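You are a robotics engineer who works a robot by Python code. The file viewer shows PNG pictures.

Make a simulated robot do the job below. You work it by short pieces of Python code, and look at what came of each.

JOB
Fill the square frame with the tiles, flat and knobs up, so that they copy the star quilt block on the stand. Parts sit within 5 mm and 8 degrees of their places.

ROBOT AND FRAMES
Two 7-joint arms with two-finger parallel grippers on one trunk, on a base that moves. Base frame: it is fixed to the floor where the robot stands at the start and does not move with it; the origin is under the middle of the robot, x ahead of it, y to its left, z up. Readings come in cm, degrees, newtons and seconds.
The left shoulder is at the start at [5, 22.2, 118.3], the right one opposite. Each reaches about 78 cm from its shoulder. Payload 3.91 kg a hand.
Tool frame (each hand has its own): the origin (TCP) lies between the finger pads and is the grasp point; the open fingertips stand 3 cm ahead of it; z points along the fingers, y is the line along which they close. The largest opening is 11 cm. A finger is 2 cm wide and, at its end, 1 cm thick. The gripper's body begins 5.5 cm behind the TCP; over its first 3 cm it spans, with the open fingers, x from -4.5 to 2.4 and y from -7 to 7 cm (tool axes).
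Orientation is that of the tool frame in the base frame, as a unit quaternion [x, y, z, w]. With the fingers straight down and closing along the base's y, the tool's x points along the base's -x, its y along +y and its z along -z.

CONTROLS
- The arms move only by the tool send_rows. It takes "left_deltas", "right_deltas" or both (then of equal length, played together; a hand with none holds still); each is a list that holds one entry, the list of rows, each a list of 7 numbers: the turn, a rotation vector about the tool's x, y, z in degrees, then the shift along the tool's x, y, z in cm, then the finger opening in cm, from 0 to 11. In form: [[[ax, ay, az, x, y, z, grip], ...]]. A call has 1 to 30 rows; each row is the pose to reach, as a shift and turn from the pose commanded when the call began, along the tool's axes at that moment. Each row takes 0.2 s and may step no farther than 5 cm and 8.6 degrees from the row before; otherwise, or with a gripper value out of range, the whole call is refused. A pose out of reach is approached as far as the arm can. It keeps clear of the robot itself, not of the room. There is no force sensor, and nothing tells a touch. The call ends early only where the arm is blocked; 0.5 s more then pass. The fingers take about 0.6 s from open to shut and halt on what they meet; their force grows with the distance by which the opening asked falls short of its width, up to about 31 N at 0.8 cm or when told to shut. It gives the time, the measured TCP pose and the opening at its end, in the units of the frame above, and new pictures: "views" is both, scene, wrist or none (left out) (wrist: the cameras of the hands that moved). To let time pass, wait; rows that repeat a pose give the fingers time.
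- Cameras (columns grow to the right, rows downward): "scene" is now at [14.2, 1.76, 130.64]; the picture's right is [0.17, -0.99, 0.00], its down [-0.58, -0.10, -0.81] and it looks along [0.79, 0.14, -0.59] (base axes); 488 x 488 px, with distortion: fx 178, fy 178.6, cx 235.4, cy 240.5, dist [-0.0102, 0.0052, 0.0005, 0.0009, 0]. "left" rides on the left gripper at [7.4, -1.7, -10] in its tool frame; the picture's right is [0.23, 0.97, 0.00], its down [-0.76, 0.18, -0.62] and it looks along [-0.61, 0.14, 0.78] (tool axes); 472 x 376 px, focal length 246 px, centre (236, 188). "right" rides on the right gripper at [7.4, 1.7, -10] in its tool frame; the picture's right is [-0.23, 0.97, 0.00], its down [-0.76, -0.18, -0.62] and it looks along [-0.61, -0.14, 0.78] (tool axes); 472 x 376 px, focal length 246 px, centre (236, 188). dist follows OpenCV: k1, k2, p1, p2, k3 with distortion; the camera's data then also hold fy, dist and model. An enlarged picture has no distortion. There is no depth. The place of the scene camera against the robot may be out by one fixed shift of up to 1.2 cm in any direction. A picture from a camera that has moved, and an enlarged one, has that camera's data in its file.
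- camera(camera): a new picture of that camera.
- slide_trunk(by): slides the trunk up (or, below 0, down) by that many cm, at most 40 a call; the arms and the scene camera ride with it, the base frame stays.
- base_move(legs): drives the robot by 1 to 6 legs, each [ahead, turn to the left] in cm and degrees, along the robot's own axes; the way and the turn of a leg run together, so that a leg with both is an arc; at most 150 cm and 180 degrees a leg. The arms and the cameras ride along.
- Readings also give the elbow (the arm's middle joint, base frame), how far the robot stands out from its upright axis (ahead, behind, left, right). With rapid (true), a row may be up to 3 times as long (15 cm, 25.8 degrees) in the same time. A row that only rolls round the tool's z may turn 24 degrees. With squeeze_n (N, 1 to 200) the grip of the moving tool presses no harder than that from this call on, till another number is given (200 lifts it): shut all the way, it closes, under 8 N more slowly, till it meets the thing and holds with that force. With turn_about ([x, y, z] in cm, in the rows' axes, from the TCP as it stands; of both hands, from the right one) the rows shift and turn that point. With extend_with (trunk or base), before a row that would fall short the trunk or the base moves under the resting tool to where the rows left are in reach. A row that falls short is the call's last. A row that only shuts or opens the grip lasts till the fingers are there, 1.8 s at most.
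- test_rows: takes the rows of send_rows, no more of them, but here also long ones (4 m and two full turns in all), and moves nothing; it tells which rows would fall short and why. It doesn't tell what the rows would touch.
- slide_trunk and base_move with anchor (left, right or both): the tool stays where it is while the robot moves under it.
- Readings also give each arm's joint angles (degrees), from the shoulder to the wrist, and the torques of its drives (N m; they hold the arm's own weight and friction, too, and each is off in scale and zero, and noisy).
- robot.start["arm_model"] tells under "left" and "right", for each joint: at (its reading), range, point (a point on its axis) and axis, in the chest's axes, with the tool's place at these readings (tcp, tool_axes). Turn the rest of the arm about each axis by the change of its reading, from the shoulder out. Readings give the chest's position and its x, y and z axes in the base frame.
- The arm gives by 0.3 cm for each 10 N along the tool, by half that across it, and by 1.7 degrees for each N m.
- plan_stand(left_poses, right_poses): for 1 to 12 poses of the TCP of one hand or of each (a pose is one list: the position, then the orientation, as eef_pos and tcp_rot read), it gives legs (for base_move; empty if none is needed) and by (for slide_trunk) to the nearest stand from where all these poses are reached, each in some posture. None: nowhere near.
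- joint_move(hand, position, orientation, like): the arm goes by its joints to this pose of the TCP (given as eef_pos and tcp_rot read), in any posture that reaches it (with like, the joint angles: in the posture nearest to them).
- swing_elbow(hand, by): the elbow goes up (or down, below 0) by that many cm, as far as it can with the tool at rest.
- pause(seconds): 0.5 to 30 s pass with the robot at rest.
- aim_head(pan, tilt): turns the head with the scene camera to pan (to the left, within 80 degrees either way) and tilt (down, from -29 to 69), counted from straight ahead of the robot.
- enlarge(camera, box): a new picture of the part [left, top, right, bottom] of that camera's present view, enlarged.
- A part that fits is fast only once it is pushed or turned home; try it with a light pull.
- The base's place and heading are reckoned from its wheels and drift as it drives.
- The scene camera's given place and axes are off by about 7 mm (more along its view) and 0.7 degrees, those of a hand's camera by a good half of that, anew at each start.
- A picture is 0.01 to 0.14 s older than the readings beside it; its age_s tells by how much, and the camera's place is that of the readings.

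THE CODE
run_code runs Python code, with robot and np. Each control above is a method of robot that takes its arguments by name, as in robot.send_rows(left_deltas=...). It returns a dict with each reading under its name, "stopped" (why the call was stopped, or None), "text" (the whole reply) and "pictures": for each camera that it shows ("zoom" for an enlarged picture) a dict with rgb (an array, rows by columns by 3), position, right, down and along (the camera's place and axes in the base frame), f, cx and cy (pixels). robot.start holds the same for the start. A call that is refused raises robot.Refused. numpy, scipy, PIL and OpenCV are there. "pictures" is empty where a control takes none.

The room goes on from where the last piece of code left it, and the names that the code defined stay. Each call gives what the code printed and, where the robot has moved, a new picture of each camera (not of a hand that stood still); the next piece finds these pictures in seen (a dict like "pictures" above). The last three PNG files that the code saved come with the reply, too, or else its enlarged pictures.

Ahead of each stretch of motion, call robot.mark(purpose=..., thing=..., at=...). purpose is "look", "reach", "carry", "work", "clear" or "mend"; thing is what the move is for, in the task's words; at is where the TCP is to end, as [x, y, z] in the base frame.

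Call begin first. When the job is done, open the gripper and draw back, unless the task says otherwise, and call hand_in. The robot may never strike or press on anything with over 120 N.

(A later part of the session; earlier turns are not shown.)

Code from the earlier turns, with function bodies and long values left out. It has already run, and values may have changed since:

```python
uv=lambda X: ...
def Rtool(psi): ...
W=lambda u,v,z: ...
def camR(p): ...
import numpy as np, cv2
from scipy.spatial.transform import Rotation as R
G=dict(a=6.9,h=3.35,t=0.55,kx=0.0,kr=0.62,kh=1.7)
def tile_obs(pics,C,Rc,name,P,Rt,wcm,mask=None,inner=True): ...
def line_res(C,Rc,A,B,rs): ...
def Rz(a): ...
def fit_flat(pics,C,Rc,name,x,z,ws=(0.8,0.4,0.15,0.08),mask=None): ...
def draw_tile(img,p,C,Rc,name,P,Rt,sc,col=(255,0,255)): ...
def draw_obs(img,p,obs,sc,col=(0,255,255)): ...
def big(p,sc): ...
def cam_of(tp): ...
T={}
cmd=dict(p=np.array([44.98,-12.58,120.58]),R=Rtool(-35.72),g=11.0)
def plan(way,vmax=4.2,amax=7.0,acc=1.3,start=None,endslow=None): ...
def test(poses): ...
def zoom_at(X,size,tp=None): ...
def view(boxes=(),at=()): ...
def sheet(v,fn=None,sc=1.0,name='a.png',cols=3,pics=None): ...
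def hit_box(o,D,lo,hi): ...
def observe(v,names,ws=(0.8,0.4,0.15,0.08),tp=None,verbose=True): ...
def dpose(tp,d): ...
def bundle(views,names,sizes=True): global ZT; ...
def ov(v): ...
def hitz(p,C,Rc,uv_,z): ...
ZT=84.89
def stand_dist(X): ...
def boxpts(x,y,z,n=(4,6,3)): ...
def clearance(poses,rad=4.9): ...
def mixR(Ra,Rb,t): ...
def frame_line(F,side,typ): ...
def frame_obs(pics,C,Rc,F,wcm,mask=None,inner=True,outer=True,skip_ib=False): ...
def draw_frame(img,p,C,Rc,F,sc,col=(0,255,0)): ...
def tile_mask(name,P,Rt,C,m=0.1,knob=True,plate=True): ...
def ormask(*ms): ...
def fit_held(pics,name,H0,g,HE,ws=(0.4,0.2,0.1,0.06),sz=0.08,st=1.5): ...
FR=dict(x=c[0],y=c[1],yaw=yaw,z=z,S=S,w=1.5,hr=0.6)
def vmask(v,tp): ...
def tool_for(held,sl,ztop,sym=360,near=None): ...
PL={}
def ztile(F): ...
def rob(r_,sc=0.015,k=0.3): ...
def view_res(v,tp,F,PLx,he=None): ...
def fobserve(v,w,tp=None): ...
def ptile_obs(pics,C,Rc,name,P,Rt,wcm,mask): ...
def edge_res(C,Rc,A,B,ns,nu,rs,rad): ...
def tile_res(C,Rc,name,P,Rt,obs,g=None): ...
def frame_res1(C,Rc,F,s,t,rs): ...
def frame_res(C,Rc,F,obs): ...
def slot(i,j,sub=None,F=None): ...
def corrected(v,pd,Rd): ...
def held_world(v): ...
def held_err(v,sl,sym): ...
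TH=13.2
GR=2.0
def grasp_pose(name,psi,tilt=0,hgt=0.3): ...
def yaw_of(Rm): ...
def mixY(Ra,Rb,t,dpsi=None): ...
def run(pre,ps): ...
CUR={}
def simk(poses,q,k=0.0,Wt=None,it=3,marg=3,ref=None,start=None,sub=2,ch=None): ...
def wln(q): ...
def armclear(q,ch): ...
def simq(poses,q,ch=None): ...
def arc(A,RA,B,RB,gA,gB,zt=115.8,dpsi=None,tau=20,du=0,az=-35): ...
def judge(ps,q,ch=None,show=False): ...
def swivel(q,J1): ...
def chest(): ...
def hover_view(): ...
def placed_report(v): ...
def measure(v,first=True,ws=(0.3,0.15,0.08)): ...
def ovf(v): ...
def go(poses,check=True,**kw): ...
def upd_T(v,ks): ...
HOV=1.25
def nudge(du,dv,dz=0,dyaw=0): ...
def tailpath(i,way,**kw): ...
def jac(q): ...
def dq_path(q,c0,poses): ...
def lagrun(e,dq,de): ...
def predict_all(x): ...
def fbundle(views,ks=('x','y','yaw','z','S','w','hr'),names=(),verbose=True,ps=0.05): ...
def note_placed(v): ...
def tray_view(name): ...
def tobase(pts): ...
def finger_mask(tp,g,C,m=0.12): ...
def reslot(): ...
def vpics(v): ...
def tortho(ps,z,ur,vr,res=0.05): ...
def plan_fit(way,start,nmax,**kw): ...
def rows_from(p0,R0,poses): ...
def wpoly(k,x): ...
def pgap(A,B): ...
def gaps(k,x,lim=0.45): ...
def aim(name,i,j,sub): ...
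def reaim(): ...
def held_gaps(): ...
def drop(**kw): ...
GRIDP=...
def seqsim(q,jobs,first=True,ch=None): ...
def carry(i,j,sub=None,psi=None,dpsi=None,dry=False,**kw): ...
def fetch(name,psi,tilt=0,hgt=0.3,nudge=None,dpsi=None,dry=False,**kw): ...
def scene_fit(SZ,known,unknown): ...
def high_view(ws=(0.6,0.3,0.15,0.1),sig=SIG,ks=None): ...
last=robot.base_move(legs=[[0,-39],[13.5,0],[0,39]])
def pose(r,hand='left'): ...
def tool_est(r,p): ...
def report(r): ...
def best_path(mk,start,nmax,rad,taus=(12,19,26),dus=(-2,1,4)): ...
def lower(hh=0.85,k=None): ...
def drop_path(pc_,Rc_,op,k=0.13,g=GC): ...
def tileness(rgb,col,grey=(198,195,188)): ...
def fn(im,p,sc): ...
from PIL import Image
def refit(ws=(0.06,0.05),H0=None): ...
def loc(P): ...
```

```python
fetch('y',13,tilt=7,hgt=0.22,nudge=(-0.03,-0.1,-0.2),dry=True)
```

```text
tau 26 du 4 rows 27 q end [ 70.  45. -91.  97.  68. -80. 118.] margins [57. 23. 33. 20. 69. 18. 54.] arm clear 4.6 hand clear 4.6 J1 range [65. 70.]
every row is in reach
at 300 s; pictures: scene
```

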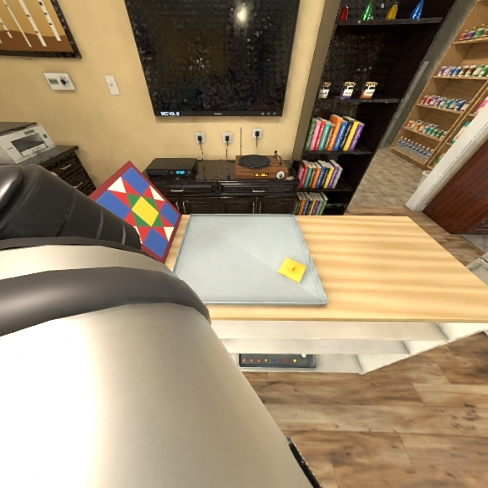

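```python
fetch('y',-77,tilt=7,hgt=0.22,nudge=(-0.03,-0.1,-0.2),dry=True)
q0=np.radians(last['left_joint angles'])
for psi in (13,-77):
    A,RA=grasp_pose('y',psi,7,0.22); B=cmd['p']; RB=cmd['R']
    for tau,du in ((26,4),(19,4),(26,1)):
        ps=plan_fit(arc(A,RA,B,RB,1,1,tau=tau,du=du)[::-1]+[(A,RA,1)],dict(p=B,R=RB,g=1),28,endslow=0.8); q,mg,ac=judge(ps,q0,chest())
        held=(RA.T@(np.r_[T['y'][:2],ZT]-A),RA.T@Rz(T['y'][2])); B2,RB2=tool_for(held,slot(0,0)[0],ztile(FR)+HOV,90,near=Rtool(TH+45))
        ps2=plan_fit(arc(A,RA,B2,RB2,1,1,tau=19,du=2)+[(B2,RB2,1)],dict(p=A,R=RA,g=1),27,endslow=0.8); q2,mg2,ac2=judge(ps2,q,chest())
        print(psi,tau,du,len(ps),np.degrees(q).round(0),mg,ac,'|',len(ps2),round(yaw_of(RB2)-TH,1),np.degrees(q2).round(0),mg2,ac2,clearance(ps2,4.9))
```

```text
tau 26 du 1 rows 28 q end [ 71.  51. -92. 100.  72. -69.  25.] margins [56. 21. 32. 18. 67. 17. 59.] arm clear 4.5 hand clear 4.2 J1 range [67. 71.]
every row is in reach
13 26 4 27 [ 70.  45. -91.  97.  68. -80. 118.] [57. 23. 33. 20. 69. 18. 54.] 4.7 | 27 45.7 [ 118.  123. -110.   37.   77.  -73.   13.] [52. 19. 37. 16. 75. 18. 53.] 5.4 1.4
13 19 4 28 [ 69.  45. -89.  97.  67. -81. 118.] [57. 23. 33. 20. 70. 15. 54.] 4.6 | 27 45.7 [ 117.  123. -111.   37.   78.  -73.   13.] [53. 19. 36. 16. 74. 19. 53.] 5.5 1.4
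13 26 1 28 [ 70.  45. -90.  97.  68. -81. 118.] [57. 20. 33. 16. 68. 18. 54.] 4.6 | 27 45.7 [ 117.  123. -111.   37.   77.  -73.   13.] [53. 19. 36. 16. 75. 19. 53.] 5.4 1.4
-77 26 4 28 [ 71.  51. -92. 100.  72. -69.  25.] [57. 23. 33. 22. 68. 18. 58.] 4.6 | 27 45.7 [ 117.  123. -111.   37.   78.  -73.   14.] [ 53.  18.  36.  16.  71.  20. 134.] 5.5 1.0
-77 19 4 28 [ 70.  51. -91. 100.  71. -70.  25.] [57. 23. 33. 22. 68. 14. 58.] 4.6 | 27 45.7 [ 116.  123. -112.   37.   80.  -72.   14.] [ 54.  18.  35.  16.  70.  21. 134.] 5.6 1.0
-77 26 1 28 [ 71.  51. -92. 100.  72. -69.  25.] [57. 21. 33. 18. 67. 17. 58.] 4.6 | 27 45.7 [ 117.  123. -111.   37.   79.  -73.   14.] [ 53.  18.  36.  16.  71.  20. 134.] 5.5 1.0
at 300 s; pictures: scene
```

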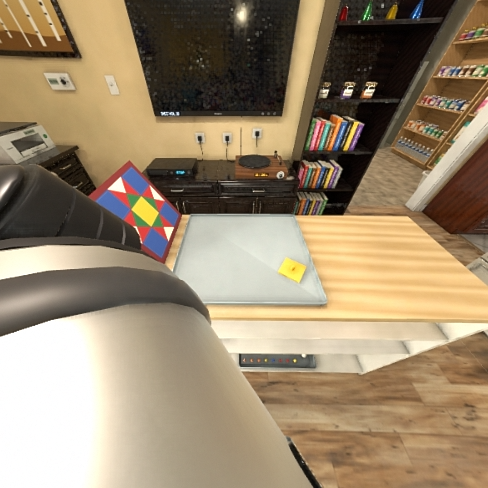

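```python
A,RA=grasp_pose('y',-77,7,0.22); q=np.radians([71,51,-92,100,72,-69,25])
held=(RA.T@(np.r_[T['y'][:2],ZT]-A),RA.T@Rz(T['y'][2])); B2,RB2=tool_for(held,slot(0,0)[0],ztile(FR)+HOV,90,near=Rtool(TH+45))
for tau in (12,19,26):
    for du in (-5,-2,1,4):
        ps2=plan_fit(arc(A,RA,B2,RB2,1,1,tau=tau,du=du)+[(B2,RB2,1)],dict(p=A,R=RA,g=1),27,endslow=0.8); q2,mg2,ac2=judge(ps2,q,chest())
        print(tau,du,len(ps2),np.degrees(q2).round(0),mg2,ac2,clearance(ps2,4.9))
```

```text
12 -5 26 [ 119.  123. -109.   37.   74.  -74.   13.] [ 51.   6.  38.   7.  66.  11. 127.] 5.3 1.0
12 -2 26 [ 119.  123. -110.   37.   75.  -74.   13.] [ 51.  11.  37.  11.  68.  13. 130.] 5.3 1.0
12 1 26 [ 118.  123. -110.   37.   76.  -74.   13.] [ 52.  17.  37.  15.  70.  14. 133.] 5.4 1.0
12 4 26 [ 118.  123. -110.   37.   76.  -74.   13.] [ 52.  21.  37.  19.  72.  15. 135.] 5.4 1.0
19 -5 26 [ 118.  123. -110.   37.   77.  -73.   13.] [ 52.   6.  37.   7.  68.  17. 128.] 5.4 1.0
19 -2 26 [ 117.  123. -111.   37.   78.  -73.   13.] [ 53.  11.  36.  11.  69.  19. 131.] 5.5 1.0
19 1 27 [ 117.  123. -111.   37.   79.  -73.   14.] [ 53.  16.  36.  15.  71.  20. 133.] 5.5 1.0
19 4 27 [ 117.  123. -111.   37.   79.  -73.   14.] [ 53.  22.  36.  19.  72.  21. 136.] 5.5 1.0
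26 -5 27 [ 116.  123. -112.   37.   80.  -72.   14.] [ 54.   5.  35.   6.  67.  23. 129.] 5.6 1.0
26 -2 27 [ 116.  122. -113.   37.   81.  -72.   14.] [ 54.  11.  34.  11.  68.  24. 131.] 5.6 1.0
26 1 27 [ 115.  122. -113.   37.   81.  -72.   14.] [ 55.  16.  34.  15.  69.  25. 134.] 5.6 1.0
26 4 27 [ 115.  122. -113.   37.   81.  -72.   14.] [ 55.  21.  34.  19.  70.  25. 137.] 5.6 1.0
at 300 s; pictures: none, as the robot has not moved
```

```python
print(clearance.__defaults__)
sv=dict(cmd); cmd['p'],cmd['R']=A,RA
try: print('true carry clearance',clearance(ps2,4.9))
finally: cmd.update(sv)
fetch('y',-77,tilt=7,hgt=0.22,nudge=(-0.03,-0.1,-0.2))
```

```text
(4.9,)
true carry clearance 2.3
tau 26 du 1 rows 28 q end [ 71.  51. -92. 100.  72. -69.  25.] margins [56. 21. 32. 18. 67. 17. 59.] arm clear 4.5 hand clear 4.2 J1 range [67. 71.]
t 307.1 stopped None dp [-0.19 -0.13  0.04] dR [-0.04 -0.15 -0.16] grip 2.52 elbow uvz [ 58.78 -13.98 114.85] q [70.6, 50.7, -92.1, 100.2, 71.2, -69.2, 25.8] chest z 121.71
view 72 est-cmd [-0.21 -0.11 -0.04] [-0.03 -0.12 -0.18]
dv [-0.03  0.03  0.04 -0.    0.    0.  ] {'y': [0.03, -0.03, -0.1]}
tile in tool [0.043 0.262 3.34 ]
at 307 s; pictures: scene, left, a.png
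```

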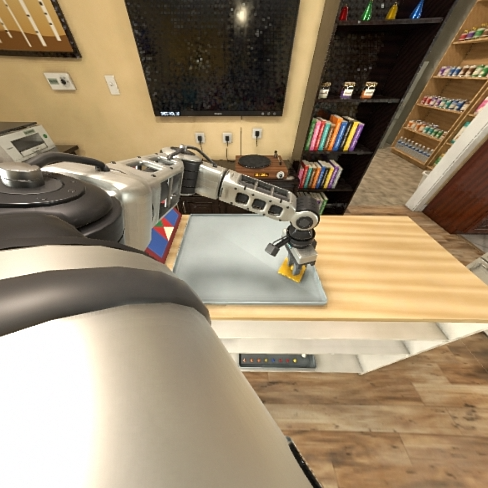

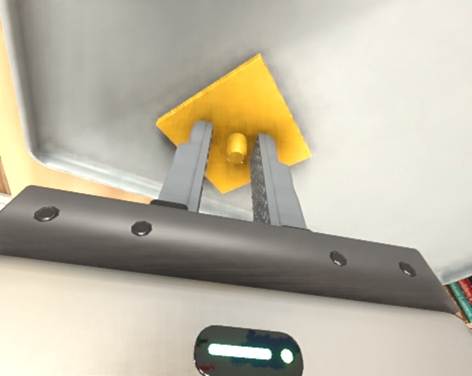

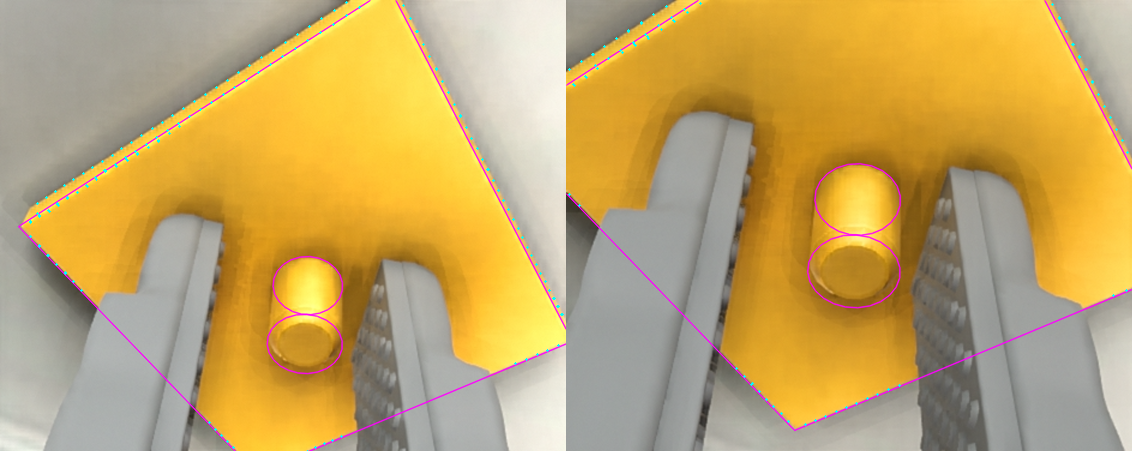

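```python
carry(0,0,psi=45,dry=True)
```

```text
aim shift [0.08 0.01] gaps {'bB': 0.19, 'bC': 0.09, 'bD': 0.14, 'bA': 0.19, 'rD': 0.21, 'rA': 0.24, 'rC': 0.17, 'rF': 0.2, 'gA': 0.07, 'gB': 0.18, 'rH': 0.17, 'rG': 0.29, 'rE': 0.32, 'rB': 0.23, 'gC': 0.21, 'gD': 0.19} entry {'bB': 0.19, 'bC': 0.09, 'bD': 0.14, 'bA': 0.19, 'rD': 0.21, 'rA': 0.24, 'rC': 0.17, 'rF': 0.2, 'gA': 0.07, 'gB': 0.18, 'rH': 0.17, 'rG': 0.29, 'rE': 0.32, 'rB': 0.23, 'gC': 0.21, 'gD': 0.19}
corr [0.   0.26 0.  ] psi at frame 45.6
tau 12 du 1 rows 26 q end [ 117.  123. -110.   37.   76.  -74.   14.] margins [ 53.  17.  37.  15.  70.  15. 133.] arm clear 5.5 hand clear 2.4 J1 range [114. 118.]
every row is in reach
at 307 s; pictures: scene
```

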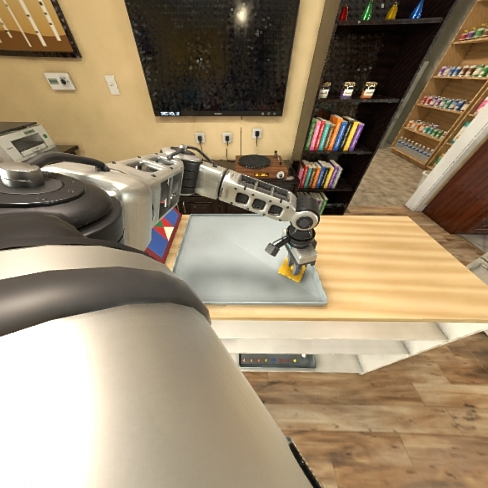

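```python
carry(0,0,psi=45)
```

```text
aim shift [0.08 0.01] gaps {'bB': 0.19, 'bC': 0.09, 'bD': 0.14, 'bA': 0.19, 'rD': 0.21, 'rA': 0.24, 'rC': 0.17, 'rF': 0.2, 'gA': 0.07, 'gB': 0.18, 'rH': 0.17, 'rG': 0.29, 'rE': 0.32, 'rB': 0.23, 'gC': 0.21, 'gD': 0.19} entry {'bB': 0.19, 'bC': 0.09, 'bD': 0.14, 'bA': 0.19, 'rD': 0.21, 'rA': 0.24, 'rC': 0.17, 'rF': 0.2, 'gA': 0.07, 'gB': 0.18, 'rH': 0.17, 'rG': 0.29, 'rE': 0.32, 'rB': 0.23, 'gC': 0.21, 'gD': 0.19}
corr [0.   0.26 0.  ] psi at frame 45.6
tau 12 du 1 rows 26 q end [ 117.  123. -110.   37.   76.  -74.   14.] margins [ 53.  17.  37.  15.  70.  15. 133.] arm clear 5.5 hand clear 2.4 J1 range [114. 118.]
t 313.3 stopped None dp [-0.05 -0.07 -0.1 ] dR [-0.13  0.25 -0.08] grip 1.07 elbow uvz [ 41.47  12.69 114.04] q [118.3, 123.9, -109.5, 38.1, 75.0, -74.0, 14.1] chest z 121.72
view 73 est-cmd [-0.04 -0.06 -0.14] [-0.07  0.27 -0.07]
held moved [ 0.009  0.006 -0.008  0.037  0.106 -2.392] sd [0.006 0.007 0.015 0.191 0.274 0.124] [(0, 0, 30), (1, 1, 73), (2, 1, 73), (2, 0, 78), (3, 0, 47)] 0.0018
fit-cmd [-0.111 -0.149 -0.133] [-0.05  0.28 -0.06] dv [-0.07 -0.09  0.01  0.02  0.02  0.01] sd [0.014 0.015 0.009 0.068 0.058 0.059]
 rails [(0, 'it', 33, -0.004), (0, 'ot', 26, -0.003), (1, 'it', 27, 0.0), (1, 'ot', 30, -0.006), (2, 'it', 27, -0.008), (2, 'ot', 32, -0.004), (3, 'it', 8, -0.0)]
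 placed (du,dv,dyaw,n,res) {'bB': [-0.03, 0.06, 0.0, 21, 0.004], 'bC': [-0.03, 0.02, 0.0, 120, 0.002], 'bD': [0.03, 0.07, -0.0, 10, 0.02], 'bA': [-0.05, 0.05, 0.0, 80, 0.002], 'wA': [-0.04, 0.08, -0.2, 20, 0.002], 'rD': [0.04, 0.05, -0.6, 97, 0.005], 'rA': [0.01, 0.07, -0.3, 11, 0.005], 'wB': [0.08, 0.05, -0.1, 21, 0.001], 'rC': [0.1, -0.05, 0.2, 32, 0.005], 'rF': [0.09, -0.02, 0.1, 30, 0.006], 'gA': [0.13, 0.04, -0.7, 26, 0.004], 'gB': [0.16, -0.11, 0.1, 50, 0.004], 'wD': [-0.07, -0.04, -0.1, 14, 0.001], 'wC': [-0.04, 0.17, -0.1, 49, 0.003], 'rH': [-0.02, -0.01, 0.1, 55, 0.002], 'rG': [0.01, -0.04, -0.2, 36, 0.003], 'rE': [-0.03, 0.11, -0.6, 40, 0.002], 'rB': [0.02, 0.04, 0.3, 85, 0.006], 'gC': [0.01, -0.02, -0.1, 84, 0.004], 'gD': [-0.01, -0.12, -0.0, 119, 0.003]}
ERR [-0.151 -0.111  1.108 -2.455  0.393 -0.056]
aim shift [0.09 0.01] gaps {'bB': 0.2, 'bC': 0.07, 'bD': 0.14, 'bA': 0.22, 'rD': 0.25, 'rA': 0.23, 'rC': 0.22, 'rF': 0.19, 'gA': 0.12, 'gB': 0.2, 'rH': 0.2, 'rG': 0.24, 'rE': 0.32, 'rB': 0.26, 'gC': 0.21, 'gD': 0.27} entry {'bB': 0.2, 'bC': 0.07, 'bD': 0.14, 'bA': 0.22, 'rD': 0.25, 'rA': 0.23, 'rC': 0.22, 'rF': 0.19, 'gA': 0.12, 'gB': 0.2, 'rH': 0.2, 'rG': 0.24, 'rE': 0.32, 'rB': 0.26, 'gC': 0.21, 'gD': 0.27}
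ERR [-0.158 -0.113  1.108 -2.455  0.393 -0.056]
at 313 s; pictures: scene, left, a.png, b.png
```

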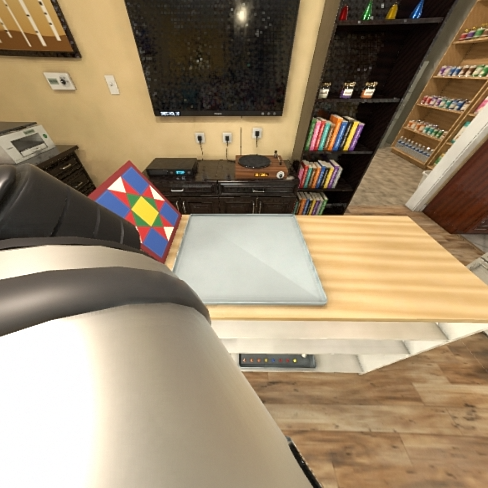

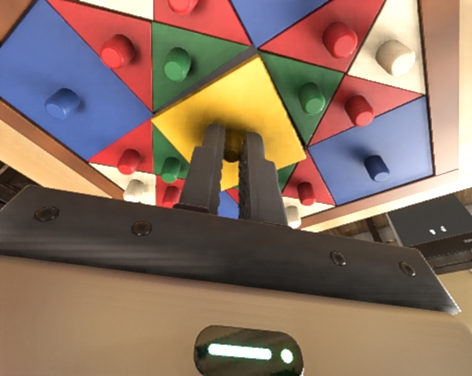

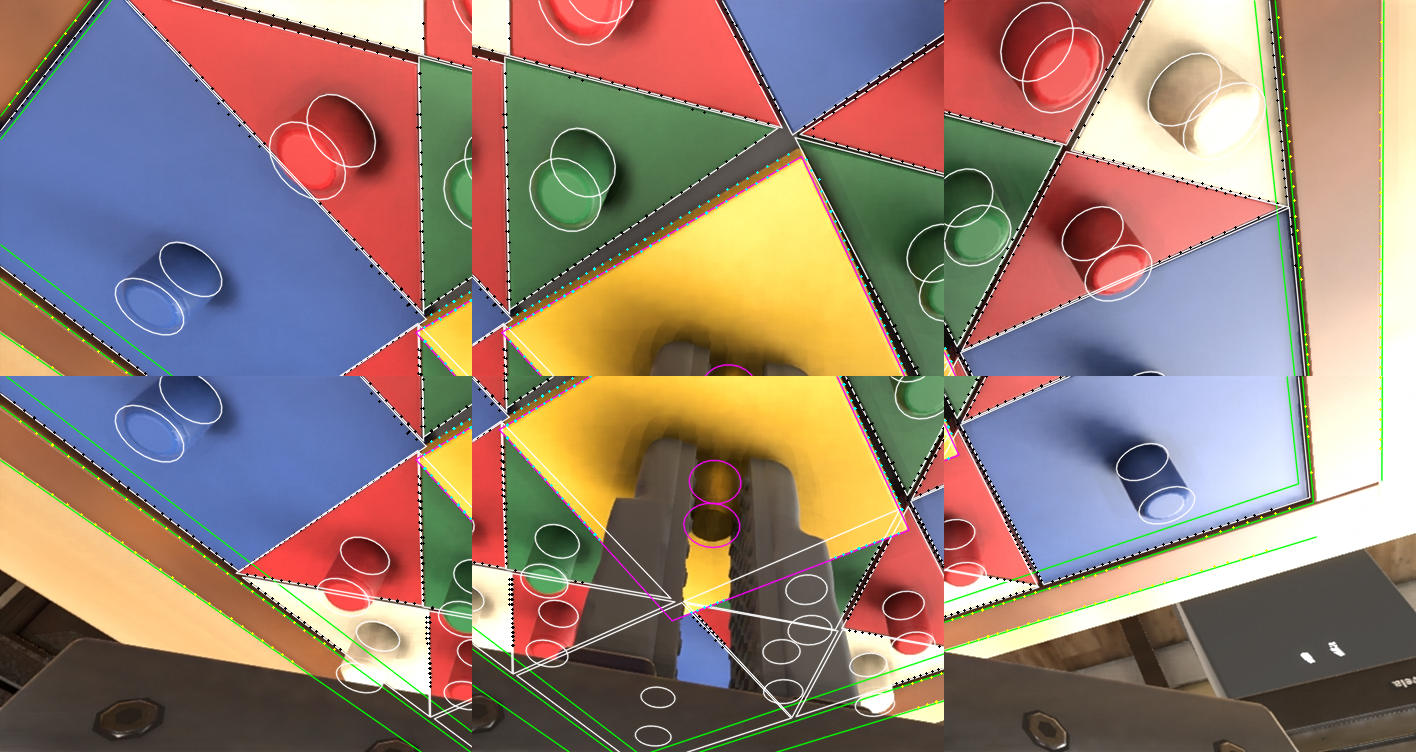

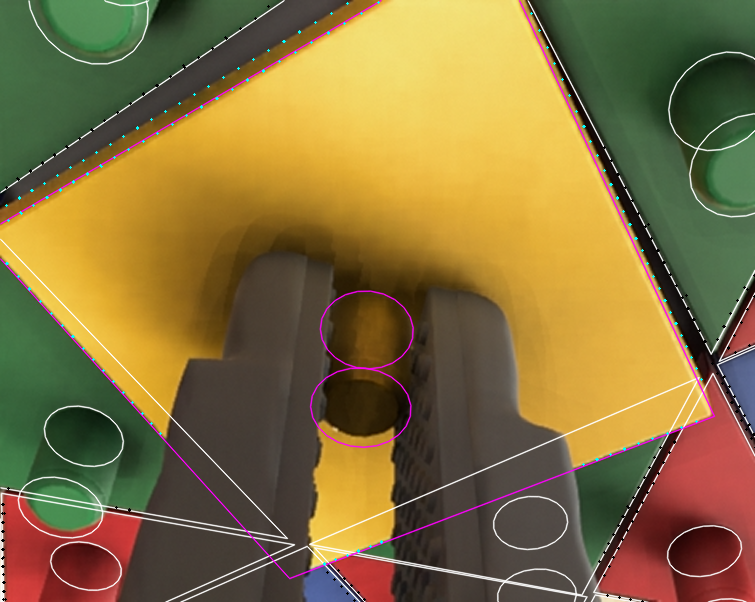

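```python
def best_aim():
    sl=slot(0,0)[0]; Rf=Rz(FR['yaw'])[:2,:2]; best=[]
    for du in np.arange(-0.12,0.16,0.02):
        for dv in np.arange(-0.1,0.12,0.02):
            for dy in (-0.4,0,0.4):
                s=np.r_[sl[:2]+Rf@[du,dv],sl[2]+dy]; g=np.array(list(gaps('y',s).values()))
                best.append((-np.log(np.sum(np.exp(-g/0.03)))*0.03,du,dv,dy,g.min(),s))
    b=max(best,key=lambda r:r[0]); print(np.round(b[:5],3),{k:round(float(v),2) for k,v in gaps('y',b[5]).items()}); return b[5]
CUR['sl']=best_aim(); print(held_err(CUR['v'],CUR['sl'],CUR['sym']))
```

```text
[0.067 0.1   0.    0.4   0.086] {'bB': 0.24, 'bC': 0.09, 'bD': 0.13, 'bA': 0.21, 'rD': 0.28, 'rA': 0.22, 'rC': 0.2, 'rF': 0.2, 'gA': 0.11, 'gB': 0.17, 'rH': 0.21, 'rG': 0.24, 'rE': 0.36, 'rB': 0.26, 'gC': 0.2, 'gD': 0.23}
[-0.172 -0.101  1.108 -2.855  0.393 -0.056]
at 313 s; pictures: none, as the robot has not moved
```

```python
sl0=slot(0,0)[0]; Rf2=Rz(FR['yaw'])[:2,:2]
AIM=np.r_[sl0[:2]+Rf2@[0.06,0.0],sl0[2]+0.2]
print({k:round(float(v),2) for k,v in gaps('y',AIM).items()})
CUR['sl']=AIM; lower(0.8); CUR['sl']=AIM; print('ERR to AIM',held_err(CUR['v'],AIM,90))
```

```text
{'bB': 0.19, 'bC': 0.07, 'bD': 0.14, 'bA': 0.18, 'rD': 0.26, 'rA': 0.23, 'rC': 0.23, 'rF': 0.23, 'gA': 0.12, 'gB': 0.23, 'rH': 0.2, 'rG': 0.21, 'rE': 0.31, 'rB': 0.24, 'gC': 0.17, 'gD': 0.24}
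t 314.2 stopped None dp [-0.11 -0.   -0.03] dR [-0.04  0.11 -0.24] grip 1.07 elbow uvz [ 41.31  12.74 113.84] q [119.1, 123.7, -110.0, 37.3, 74.7, -73.4, 16.2] chest z 121.72
view 74 est-cmd [-0.02 -0.04 -0.08] [ 0.01  0.06 -0.26]
held moved [ 0.001  0.001 -0.002  0.007  0.017  0.021] sd [0.005 0.006 0.012 0.159 0.2   0.113] [(0, 0, 30), (1, 1, 73), (2, 1, 73), (2, 0, 78), (3, 0, 47)] 0.0017
fit-cmd [-0.127 -0.15  -0.094] [ 0.01  0.12 -0.2 ] dv [-0.11 -0.11 -0.01  0.    0.06  0.06] sd [0.015 0.014 0.009 0.069 0.057 0.056]
 rails [(0, 'it', 33, -0.004), (0, 'ot', 28, -0.003), (1, 'it', 24, 0.003), (1, 'ot', 28, -0.004), (2, 'it', 31, -0.007), (2, 'ot', 36, -0.006)]
 placed (du,dv,dyaw,n,res) {'bB': [-0.03, 0.06, 0.0, 18, 0.003], 'bC': [-0.03, 0.02, 0.0, 115, 0.001], 'bD': [0.03, 0.07, -0.0, 9, 0.019], 'bA': [-0.05, 0.04, 0.0, 81, 0.002], 'wA': [-0.04, 0.07, -0.1, 20, 0.001], 'rD': [0.04, 0.04, -0.6, 95, 0.005], 'rA': [-0.0, 0.07, -0.3, 14, 0.002], 'wB': [0.07, 0.06, -0.1, 15, 0.0], 'rC': [0.1, -0.05, 0.2, 38, 0.004], 'rF': [0.09, -0.02, 0.0, 32, 0.005], 'gA': [0.16, 0.06, -0.8, 30, 0.003], 'gB': [0.16, -0.11, 0.1, 54, 0.004], 'wD': [-0.07, -0.04, -0.1, 8, 0.003], 'wC': [-0.04, 0.16, -0.0, 52, 0.003], 'rH': [-0.02, -0.0, 0.1, 42, 0.002], 'rG': [-0.0, -0.04, -0.1, 31, 0.003], 'rE': [-0.04, 0.11, -0.6, 40, 0.002], 'rB': [0.02, 0.04, 0.3, 80, 0.008], 'gC': [0.0, 0.03, -0.1, 120, 0.005], 'gD': [-0.01, -0.13, -0.1, 114, 0.003]}
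ERR [-0.003  0.006  0.838 -0.119 -0.16  -0.041]
aim shift [0.08 0.01] gaps {'bB': 0.2, 'bC': 0.08, 'bD': 0.14, 'bA': 0.22, 'rD': 0.24, 'rA': 0.23, 'rC': 0.22, 'rF': 0.19, 'gA': 0.14, 'gB': 0.2, 'rH': 0.2, 'rG': 0.24, 'rE': 0.32, 'rB': 0.26, 'gC': 0.21, 'gD': 0.27} entry {'bB': 0.2, 'bC': 0.08, 'bD': 0.14, 'bA': 0.22, 'rD': 0.24, 'rA': 0.23, 'rC': 0.22, 'rF': 0.19, 'gA': 0.14, 'gB': 0.2, 'rH': 0.2, 'rG': 0.24, 'rE': 0.32, 'rB': 0.26, 'gC': 0.21, 'gD': 0.27}
ERR [-0.027 -0.008  0.838  0.081 -0.16  -0.041]
gaps now {'bB': 0.18, 'bC': 0.08, 'bD': 0.14, 'bA': 0.19, 'rD': 0.24, 'rA': 0.23, 'rC': 0.24, 'rF': 0.22, 'gA': 0.14, 'gB': 0.24, 'rH': 0.19, 'rG': 0.22, 'rE': 0.3, 'rB': 0.23, 'gC': 0.18, 'gD': 0.26}
ERR to AIM [-0.003  0.006  0.838 -0.119 -0.16  -0.041]
at 314 s; pictures: scene, b.png
```

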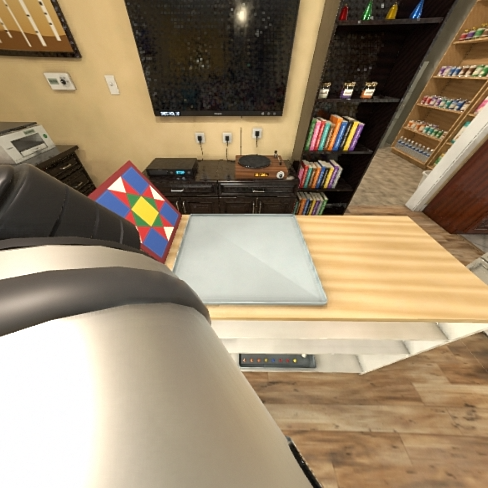

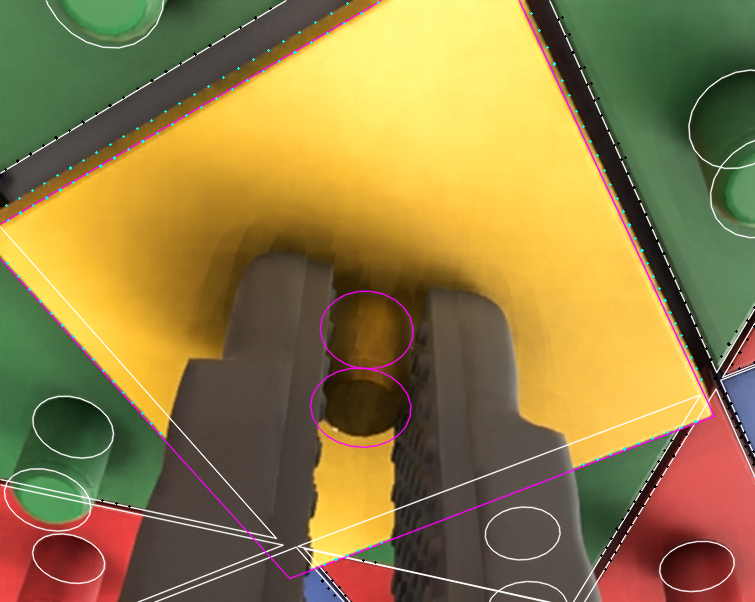

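```python
drop(dz=-0.03,extra=(0,0,0))
```

```text
drop [ 0.01 -0.   -0.87] [-0.08  0.15  0.12]
t 315.2 stopped None dp [-0.01  0.01  0.04] dR [ 0.04 -0.04 -0.35] grip 1.07 elbow uvz [ 41.84  12.47 113.62] q [120.8, 123.4, -111.5, 35.7, 74.4, -72.6, 15.4] chest z 121.72
view 75 est-cmd [-0.05 -0.07 -0.02] [ 0.1  -0.03 -0.37]
held moved [ 0.002  0.006  0.    -0.014  0.022  0.035] sd [0.005 0.006 0.013 0.162 0.221 0.115] [(0, 0, 17), (1, 1, 68), (2, 1, 73), (2, 0, 78), (3, 0, 46)] 0.001
fit-cmd [-0.135 -0.134 -0.029] [ 0.11 -0.   -0.33] dv [-0.08 -0.07 -0.01  0.02  0.03  0.04] sd [0.013 0.014 0.011 0.074 0.057 0.058]
 rails [(0, 'it', 27, -0.001), (0, 'ot', 18, -0.006), (1, 'it', 21, 0.003), (1, 'ot', 23, -0.004), (2, 'it', 27, -0.005), (2, 'ot', 17, -0.013)]
 placed (du,dv,dyaw,n,res) {'bB': [-0.03, 0.06, 0.0, 21, 0.002], 'bC': [-0.03, 0.02, 0.0, 95, 0.002], 'bD': [0.03, 0.07, -0.0, 6, 0.018], 'bA': [-0.05, 0.04, 0.1, 74, 0.002], 'wA': [-0.04, 0.07, -0.1, 16, 0.001], 'rD': [0.04, 0.04, -0.6, 93, 0.007], 'rA': [-0.0, 0.07, -0.3, 12, 0.001], 'wB': [0.07, 0.05, -0.1, 21, 0.001], 'rC': [0.1, -0.04, 0.2, 36, 0.003], 'rF': [0.09, -0.02, 0.0, 22, 0.004], 'gA': [0.16, 0.06, -0.7, 39, 0.003], 'gB': [0.14, -0.12, -0.0, 107, 0.003], 'wD': [-0.07, -0.04, -0.1, 9, 0.002], 'wC': [-0.03, 0.16, -0.0, 54, 0.004], 'rH': [-0.02, -0.0, 0.1, 43, 0.002], 'rG': [0.01, -0.04, -0.1, 36, 0.005], 'rE': [-0.03, 0.11, -0.6, 38, 0.003], 'rB': [0.02, 0.04, 0.3, 75, 0.008], 'gC': [-0.02, -0.01, -0.5, 105, 0.01], 'gD': [-0.0, -0.12, -0.1, 129, 0.003]}
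ERR [ 0.007  0.028  0.037 -0.091 -0.119 -0.055]
gaps now {'bB': 0.19, 'bC': 0.1, 'bD': 0.12, 'bA': 0.19, 'rD': 0.21, 'rA': 0.21, 'rC': 0.24, 'rF': 0.21, 'gA': 0.12, 'gB': 0.2, 'rH': 0.22, 'rG': 0.24, 'rE': 0.31, 'rB': 0.23, 'gC': 0.19, 'gD': 0.27}
at 315 s; pictures: scene, left, a.png
```

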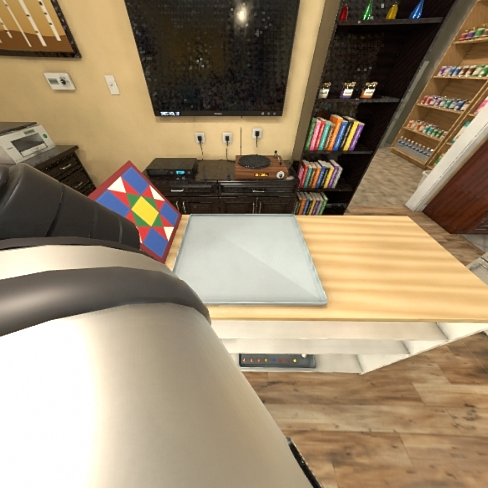

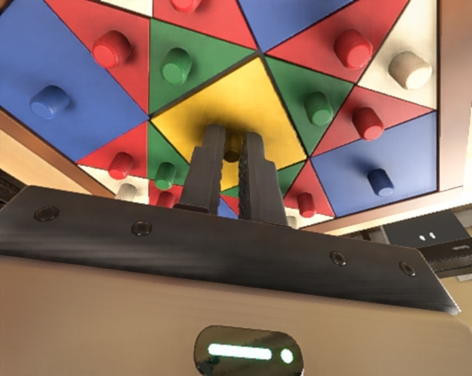

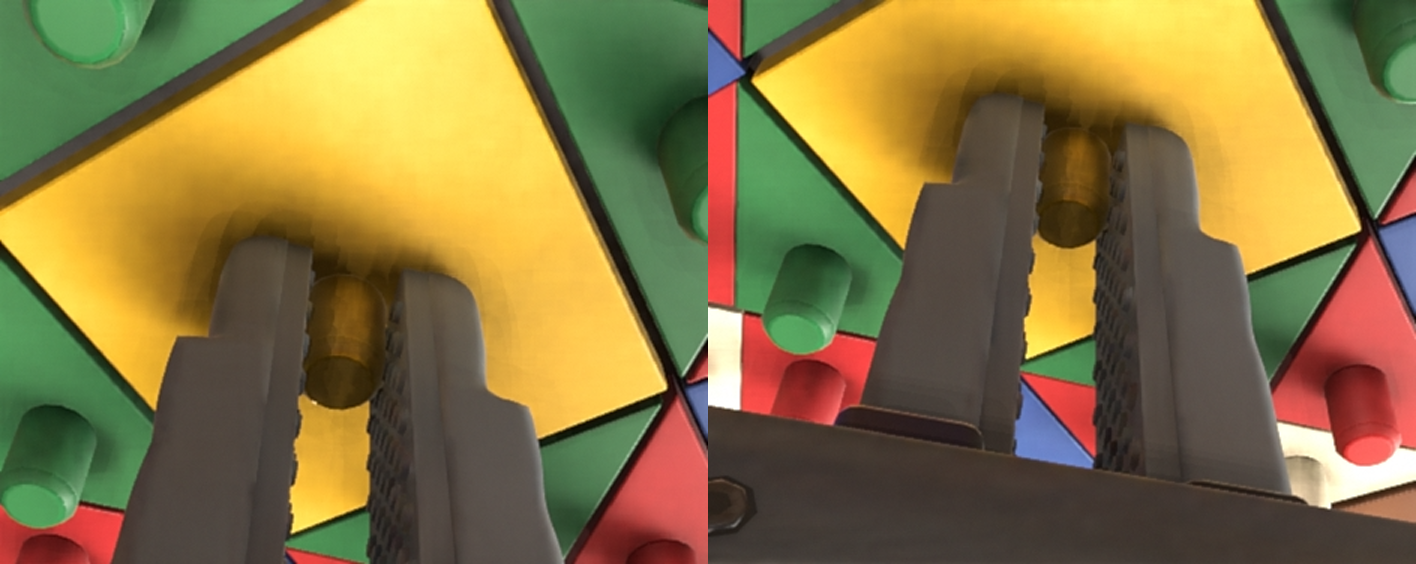

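```python
print(GRIDP)
cu=uv(np.r_[FR['x'],FR['y'],0]); print(cu)
def proj_pose(p,Rm,P):
    C,Rc=cam_of((p,Rm)); X=(P-C)@Rc
    return X
C,Rc=cam_of(CUR['v']['fit']); print(C,Rc); print({k:v for k,v in CUR['v']['full'].items() if k!='rgb'})
```

```text
[(0, 0, 170, 136), (140, 0, 310, 136), (302, 20, 472, 156), (0, 90, 170, 226), (140, 100, 320, 243), (302, 130, 472, 266), (155, 70, 315, 198)]
[65.97 31.71  0.  ]
[54.01889128 37.79602304 98.02380512] [[-0.9611098   0.16564442  0.22097484]
 [ 0.27375167  0.6770153   0.68316199]
 [-0.03644138  0.71708591 -0.69603148]]
{'position': array([54.45, 37.21, 97.83]), 'right': array([-0.9613,  0.2737, -0.0304]), 'down': array([0.1706, 0.6783, 0.7147]), 'along': array([ 0.2162,  0.6818, -0.6988]), 'f': 246.1, 'cx': 236.0, 'cy': 188.0, 'age_s': 0.043}
at 315 s; pictures: none, as the robot has not moved
```

```python
q0=np.radians(last['left_joint angles']); Rf=Rz(FR['yaw']); c0=np.r_[FR['x'],FR['y'],ztile(FR)]
cor=np.array([c0+Rf@[a*10.5,b*10.5,0] for a,b in ((-1,-1),(-1,1),(1,1),(1,-1))])
B=cmd['p'].copy(); RB=cmd['R'].copy()
def endpath(du,dv,h,psi,tilt):
    E=W(cu[0]+du,cu[1]+dv,B[2]+h); RE=Rtool(psi+TH)@R.from_euler('y',-tilt,degrees=True).as_matrix()
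    mid=R.from_matrix(np.stack([RB,RE])).mean().as_matrix()
    way=[(B+[0,0,3.5],RB,GR),(B+(E-B)*[0.35,0.35,0.62],mid,7),(E,RE,11)]
    return E,RE,plan_fit(way,dict(p=B,R=RB,g=GR),14,endslow=0.8)
for du,dv,h,psi,tilt in ((-11,0,20,13,0),(-13,-1,22,13,0),(-12,-2,20,13,0),(-10,-2,20,13,-3),(-13,-3,18,13,0)):
    E,RE,ps=endpath(du,dv,h,psi,tilt); X=proj_pose(E,RE,cor); px=246.1*X[:,:2]/X[:,2:]+[236,188]
    qe,mg,ac=judge(ps,q0,chest()); print((du,dv,h,psi,tilt),px.round(0).tolist(),len(ps),np.degrees(qe).round(0),mg,ac,clearance(ps,0))
```

```text
(-11, 0, 20, 13, 0) [[149.0, 24.0], [303.0, 103.0], [237.0, 205.0], [120.0, 164.0]] 11 [  89.  141.  -77.   62.   85. -101.  -16.] [ 50.   6.  37.  33.  79.  14. 155.] 5.0 6.0
(-13, -1, 22, 13, 0) [[158.0, 44.0], [297.0, 113.0], [237.0, 207.0], [128.0, 169.0]] 11 [  88.  145.  -74.   69.   86. -104.  -14.] [ 50.   2.  37.  33.  78.  11. 155.] 5.0 6.0
(-12, -2, 20, 13, 0) [[164.0, 42.0], [310.0, 116.0], [244.0, 212.0], [131.0, 173.0]] 11 [  90.  145.  -77.   71.   85. -102.  -11.] [ 50.   2.  37.  33.  79.  13. 155.] 5.0 6.0
(-10, -2, 20, 13, -3) [[168.0, 36.0], [315.0, 112.0], [247.0, 214.0], [132.0, 173.0]] 11 [  89.  139.  -77.   64.   85. -104.  -12.] [ 50.   8.  37.  33.  79.  11. 155.] 5.0 6.0
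(-13, -3, 18, 13, 0) [[166.0, 58.0], [315.0, 131.0], [246.0, 225.0], [132.0, 187.0]] 11 [  93.  148.  -80.   77.   85. -100.   -9.] [ 50.  -1.  37.  33.  79.  15. 155.] 5.0 6.0
at 315 s; pictures: none, as the robot has not moved
```

```python
E,RE,ps=endpath(-10,-1,20,13,-3); X=proj_pose(E,RE,cor); print((246.1*X[:,:2]/X[:,2:]+[236,188]).round(0).tolist())
qe,mg,ac=judge(ps,q0,chest()); print(np.degrees(qe).round(0),mg,ac,clearance(ps,0)); print([np.r_[(p-B).round(1),round(g,1)].tolist() for p,_,g in ps])
al=[(B,RB,GR)]+ps; t=test(al); print(t)
assert t.startswith('every') and mg.min()>4
robot.mark(purpose='clear',thing='yellow tile',at=E.tolist())
note_placed(CUR['v'])
go(al)
vf=view([(105,10,335,230),(120,20,240,130),(200,50,330,160),(105,100,230,215),(190,120,310,230)])
Image.fromarray(vf['z'][0]['rgb']).resize((vf['z'][0]['rgb'].shape[1]*2,vf['z'][0]['rgb'].shape[0]*2),Image.LANCZOS).save('a.png')
```

```text
[[160.0, 32.0], [310.0, 109.0], [242.0, 213.0], [125.0, 171.0]]
[  89.  138.  -77.   61.   84. -104.  -14.] [ 50.   9.  37.  33.  80.  11. 155.] 5.0 6.0
[[0.0, 0.0, 0.9, 2.0], [0.0, 0.0, 2.8, 2.0], [-0.3, -0.1, 5.9, 2.6], [-1.4, -0.5, 8.7, 4.4], [-2.6, -0.8, 11.0, 6.1], [-4.1, -1.3, 13.7, 7.7], [-5.7, -1.8, 16.0, 8.9], [-7.2, -2.3, 17.7, 9.8], [-8.4, -2.7, 18.9, 10.5], [-9.2, -3.0, 19.7, 10.8], [-9.5, -3.1, 20.0, 11.0]]
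every row is in reach
t 318.3 stopped None dp [ 0.02 -0.2   0.04] dR [0.04 0.3  0.09] grip 10.88 elbow uvz [ 32.79  16.41 122.73] q [89.1, 138.3, -77.0, 61.9, 83.8, -104.3, -13.8] chest z 121.72
view 76 est-cmd [ 0.04 -0.14 -0.01] [0.04 0.22 0.05]
at 318 s; pictures: scene, left, a.png
```

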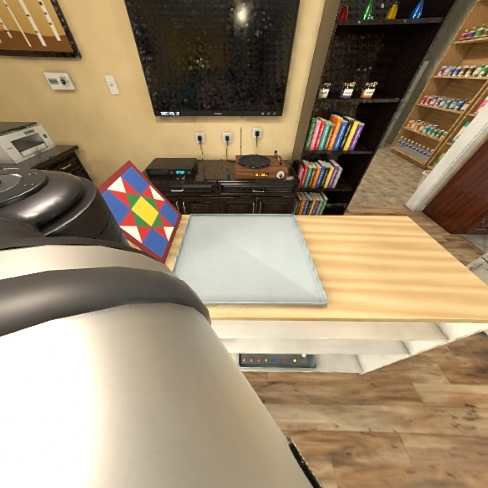

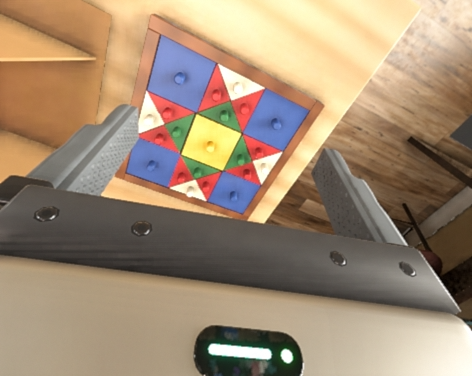

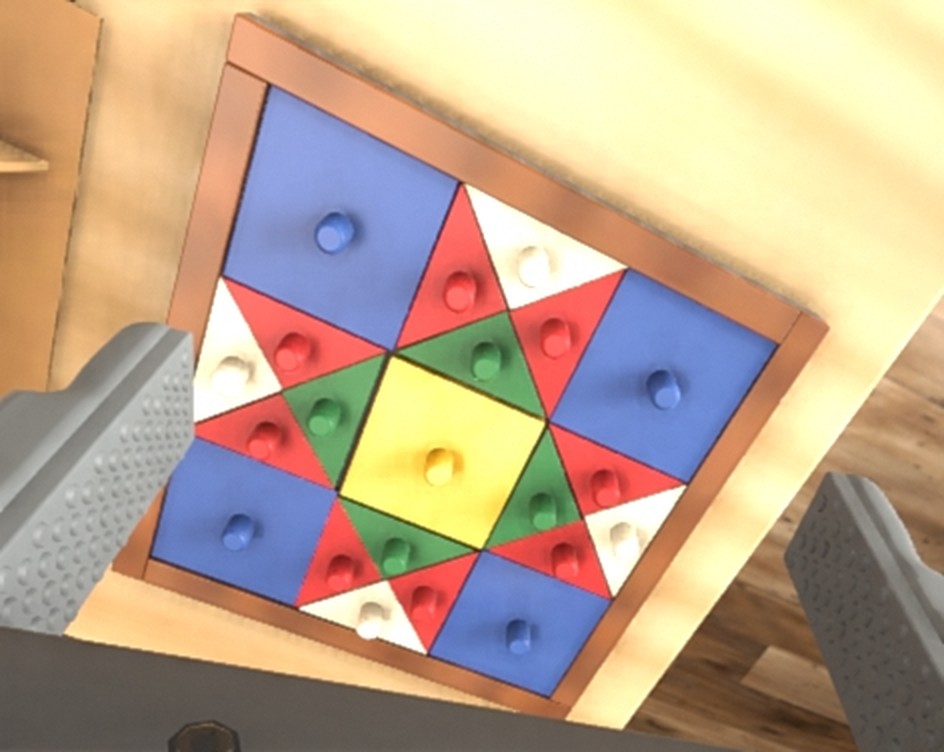

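```python
import cv2
from PIL import ImageDraw
pic=vf['z'][0]
C,Rc=cam_of(vf['tool'])
# rectify final picture onto the plane of the tile tops
N=750; sc=30.
uu,vv=np.meshgrid((N/2-np.arange(N))/sc,(N/2-np.arange(N))/sc,indexing='ij')
P=c0+np.stack([uu,vv,0*uu],-1)@Rf.T
full=vf['full']; Rfull=np.c_[full['right'],full['down'],full['along']]
def rect(pic):
    Rp=np.c_[pic['right'],pic['down'],pic['along']]; X=((P-C)@Rc)@Rfull.T@Rp
    mx=(pic['f']*X[...,0]/X[...,2]+pic['cx']).astype('f4'); my=(pic['f']*X[...,1]/X[...,2]+pic['cy']).astype('f4')
    return cv2.remap(pic['rgb'],mx,my,cv2.INTER_CUBIC)
im=Image.fromarray(rect(pic)); d=ImageDraw.Draw(im); S=FR['S']; a=2*S/3
to=lambda u,v:(N/2-v*sc,N/2-u*sc)
for k in (-S,-a/2,a/2,S):
    d.line([to(k,-S),to(k,S)],fill=(0,255,255)); d.line([to(-S,k),to(S,k)],fill=(0,255,255))
for i,j in ((1,0),(-1,0),(0,1),(0,-1)):
    d.line([to(i*a-a/2,j*a-a/2),to(i*a+a/2,j*a+a/2)],fill=(0,255,255)); d.line([to(i*a-a/2,j*a+a/2),to(i*a+a/2,j*a-a/2)],fill=(0,255,255))
im.save('a.png')
z=robot.enlarge(camera='scene',box=[85,155,195,270])['pictures']['zoom']; Image.fromarray(z['rgb']).save('b.png')
# last measured pose of each tile against the exact thirds of the frame
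hi=G['h']/3+G['kx']; worst=[]
for k in PL:
    p=loc(wpoly(k,PL[k])).mean(0); i,j=np.round(p/a); idl=np.array([i,j])*a
    if k[0] in 'wrg':
        e=p-idl; ax=np.argmax(np.abs(e)); idl[ax]+=np.sign(e[ax])*a/3
    dy=(PL[k][2]-FR['yaw']+45)%90-45
    worst.append((round(float(np.linalg.norm(p-idl))*10,1),round(float(dy),1),k))
print(len(worst),sorted(worst,reverse=True))
```

```text
21 [(2.4, -0.0, 'gB'), (2.0, -0.7, 'gA'), (1.8, -0.1, 'gD'), (1.6, 0.2, 'rC'), (1.6, -0.0, 'wC'), (1.3, 0.0, 'rF'), (1.1, -0.3, 'rA'), (1.1, -0.6, 'rE'), (0.8, -0.0, 'bD'), (0.8, -0.1, 'wD'), (0.8, -0.1, 'wB'), (0.8, -0.1, 'wA'), (0.8, -0.1, 'rG'), (0.8, -0.5, 'gC'), (0.8, -0.6, 'rD'), (0.7, 0.3, 'rB'), (0.7, 0.1, 'y'), (0.7, 0.1, 'bA'), (0.7, 0.0, 'bB'), (0.4, 0.1, 'rH'), (0.4, 0.0, 'bC')]
at 318 s; pictures: a.png, b.png
```

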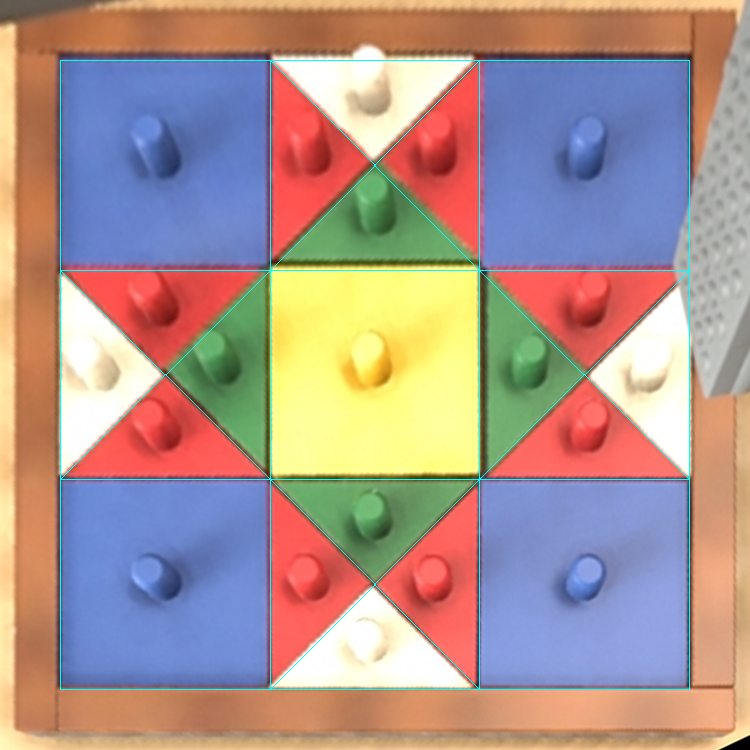

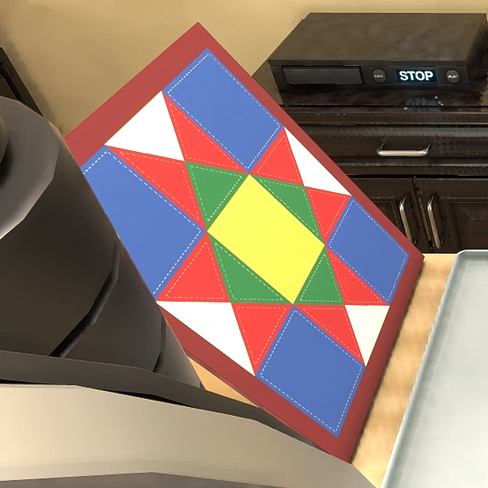

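Request:
hand_in()

```text
Handed in.
```

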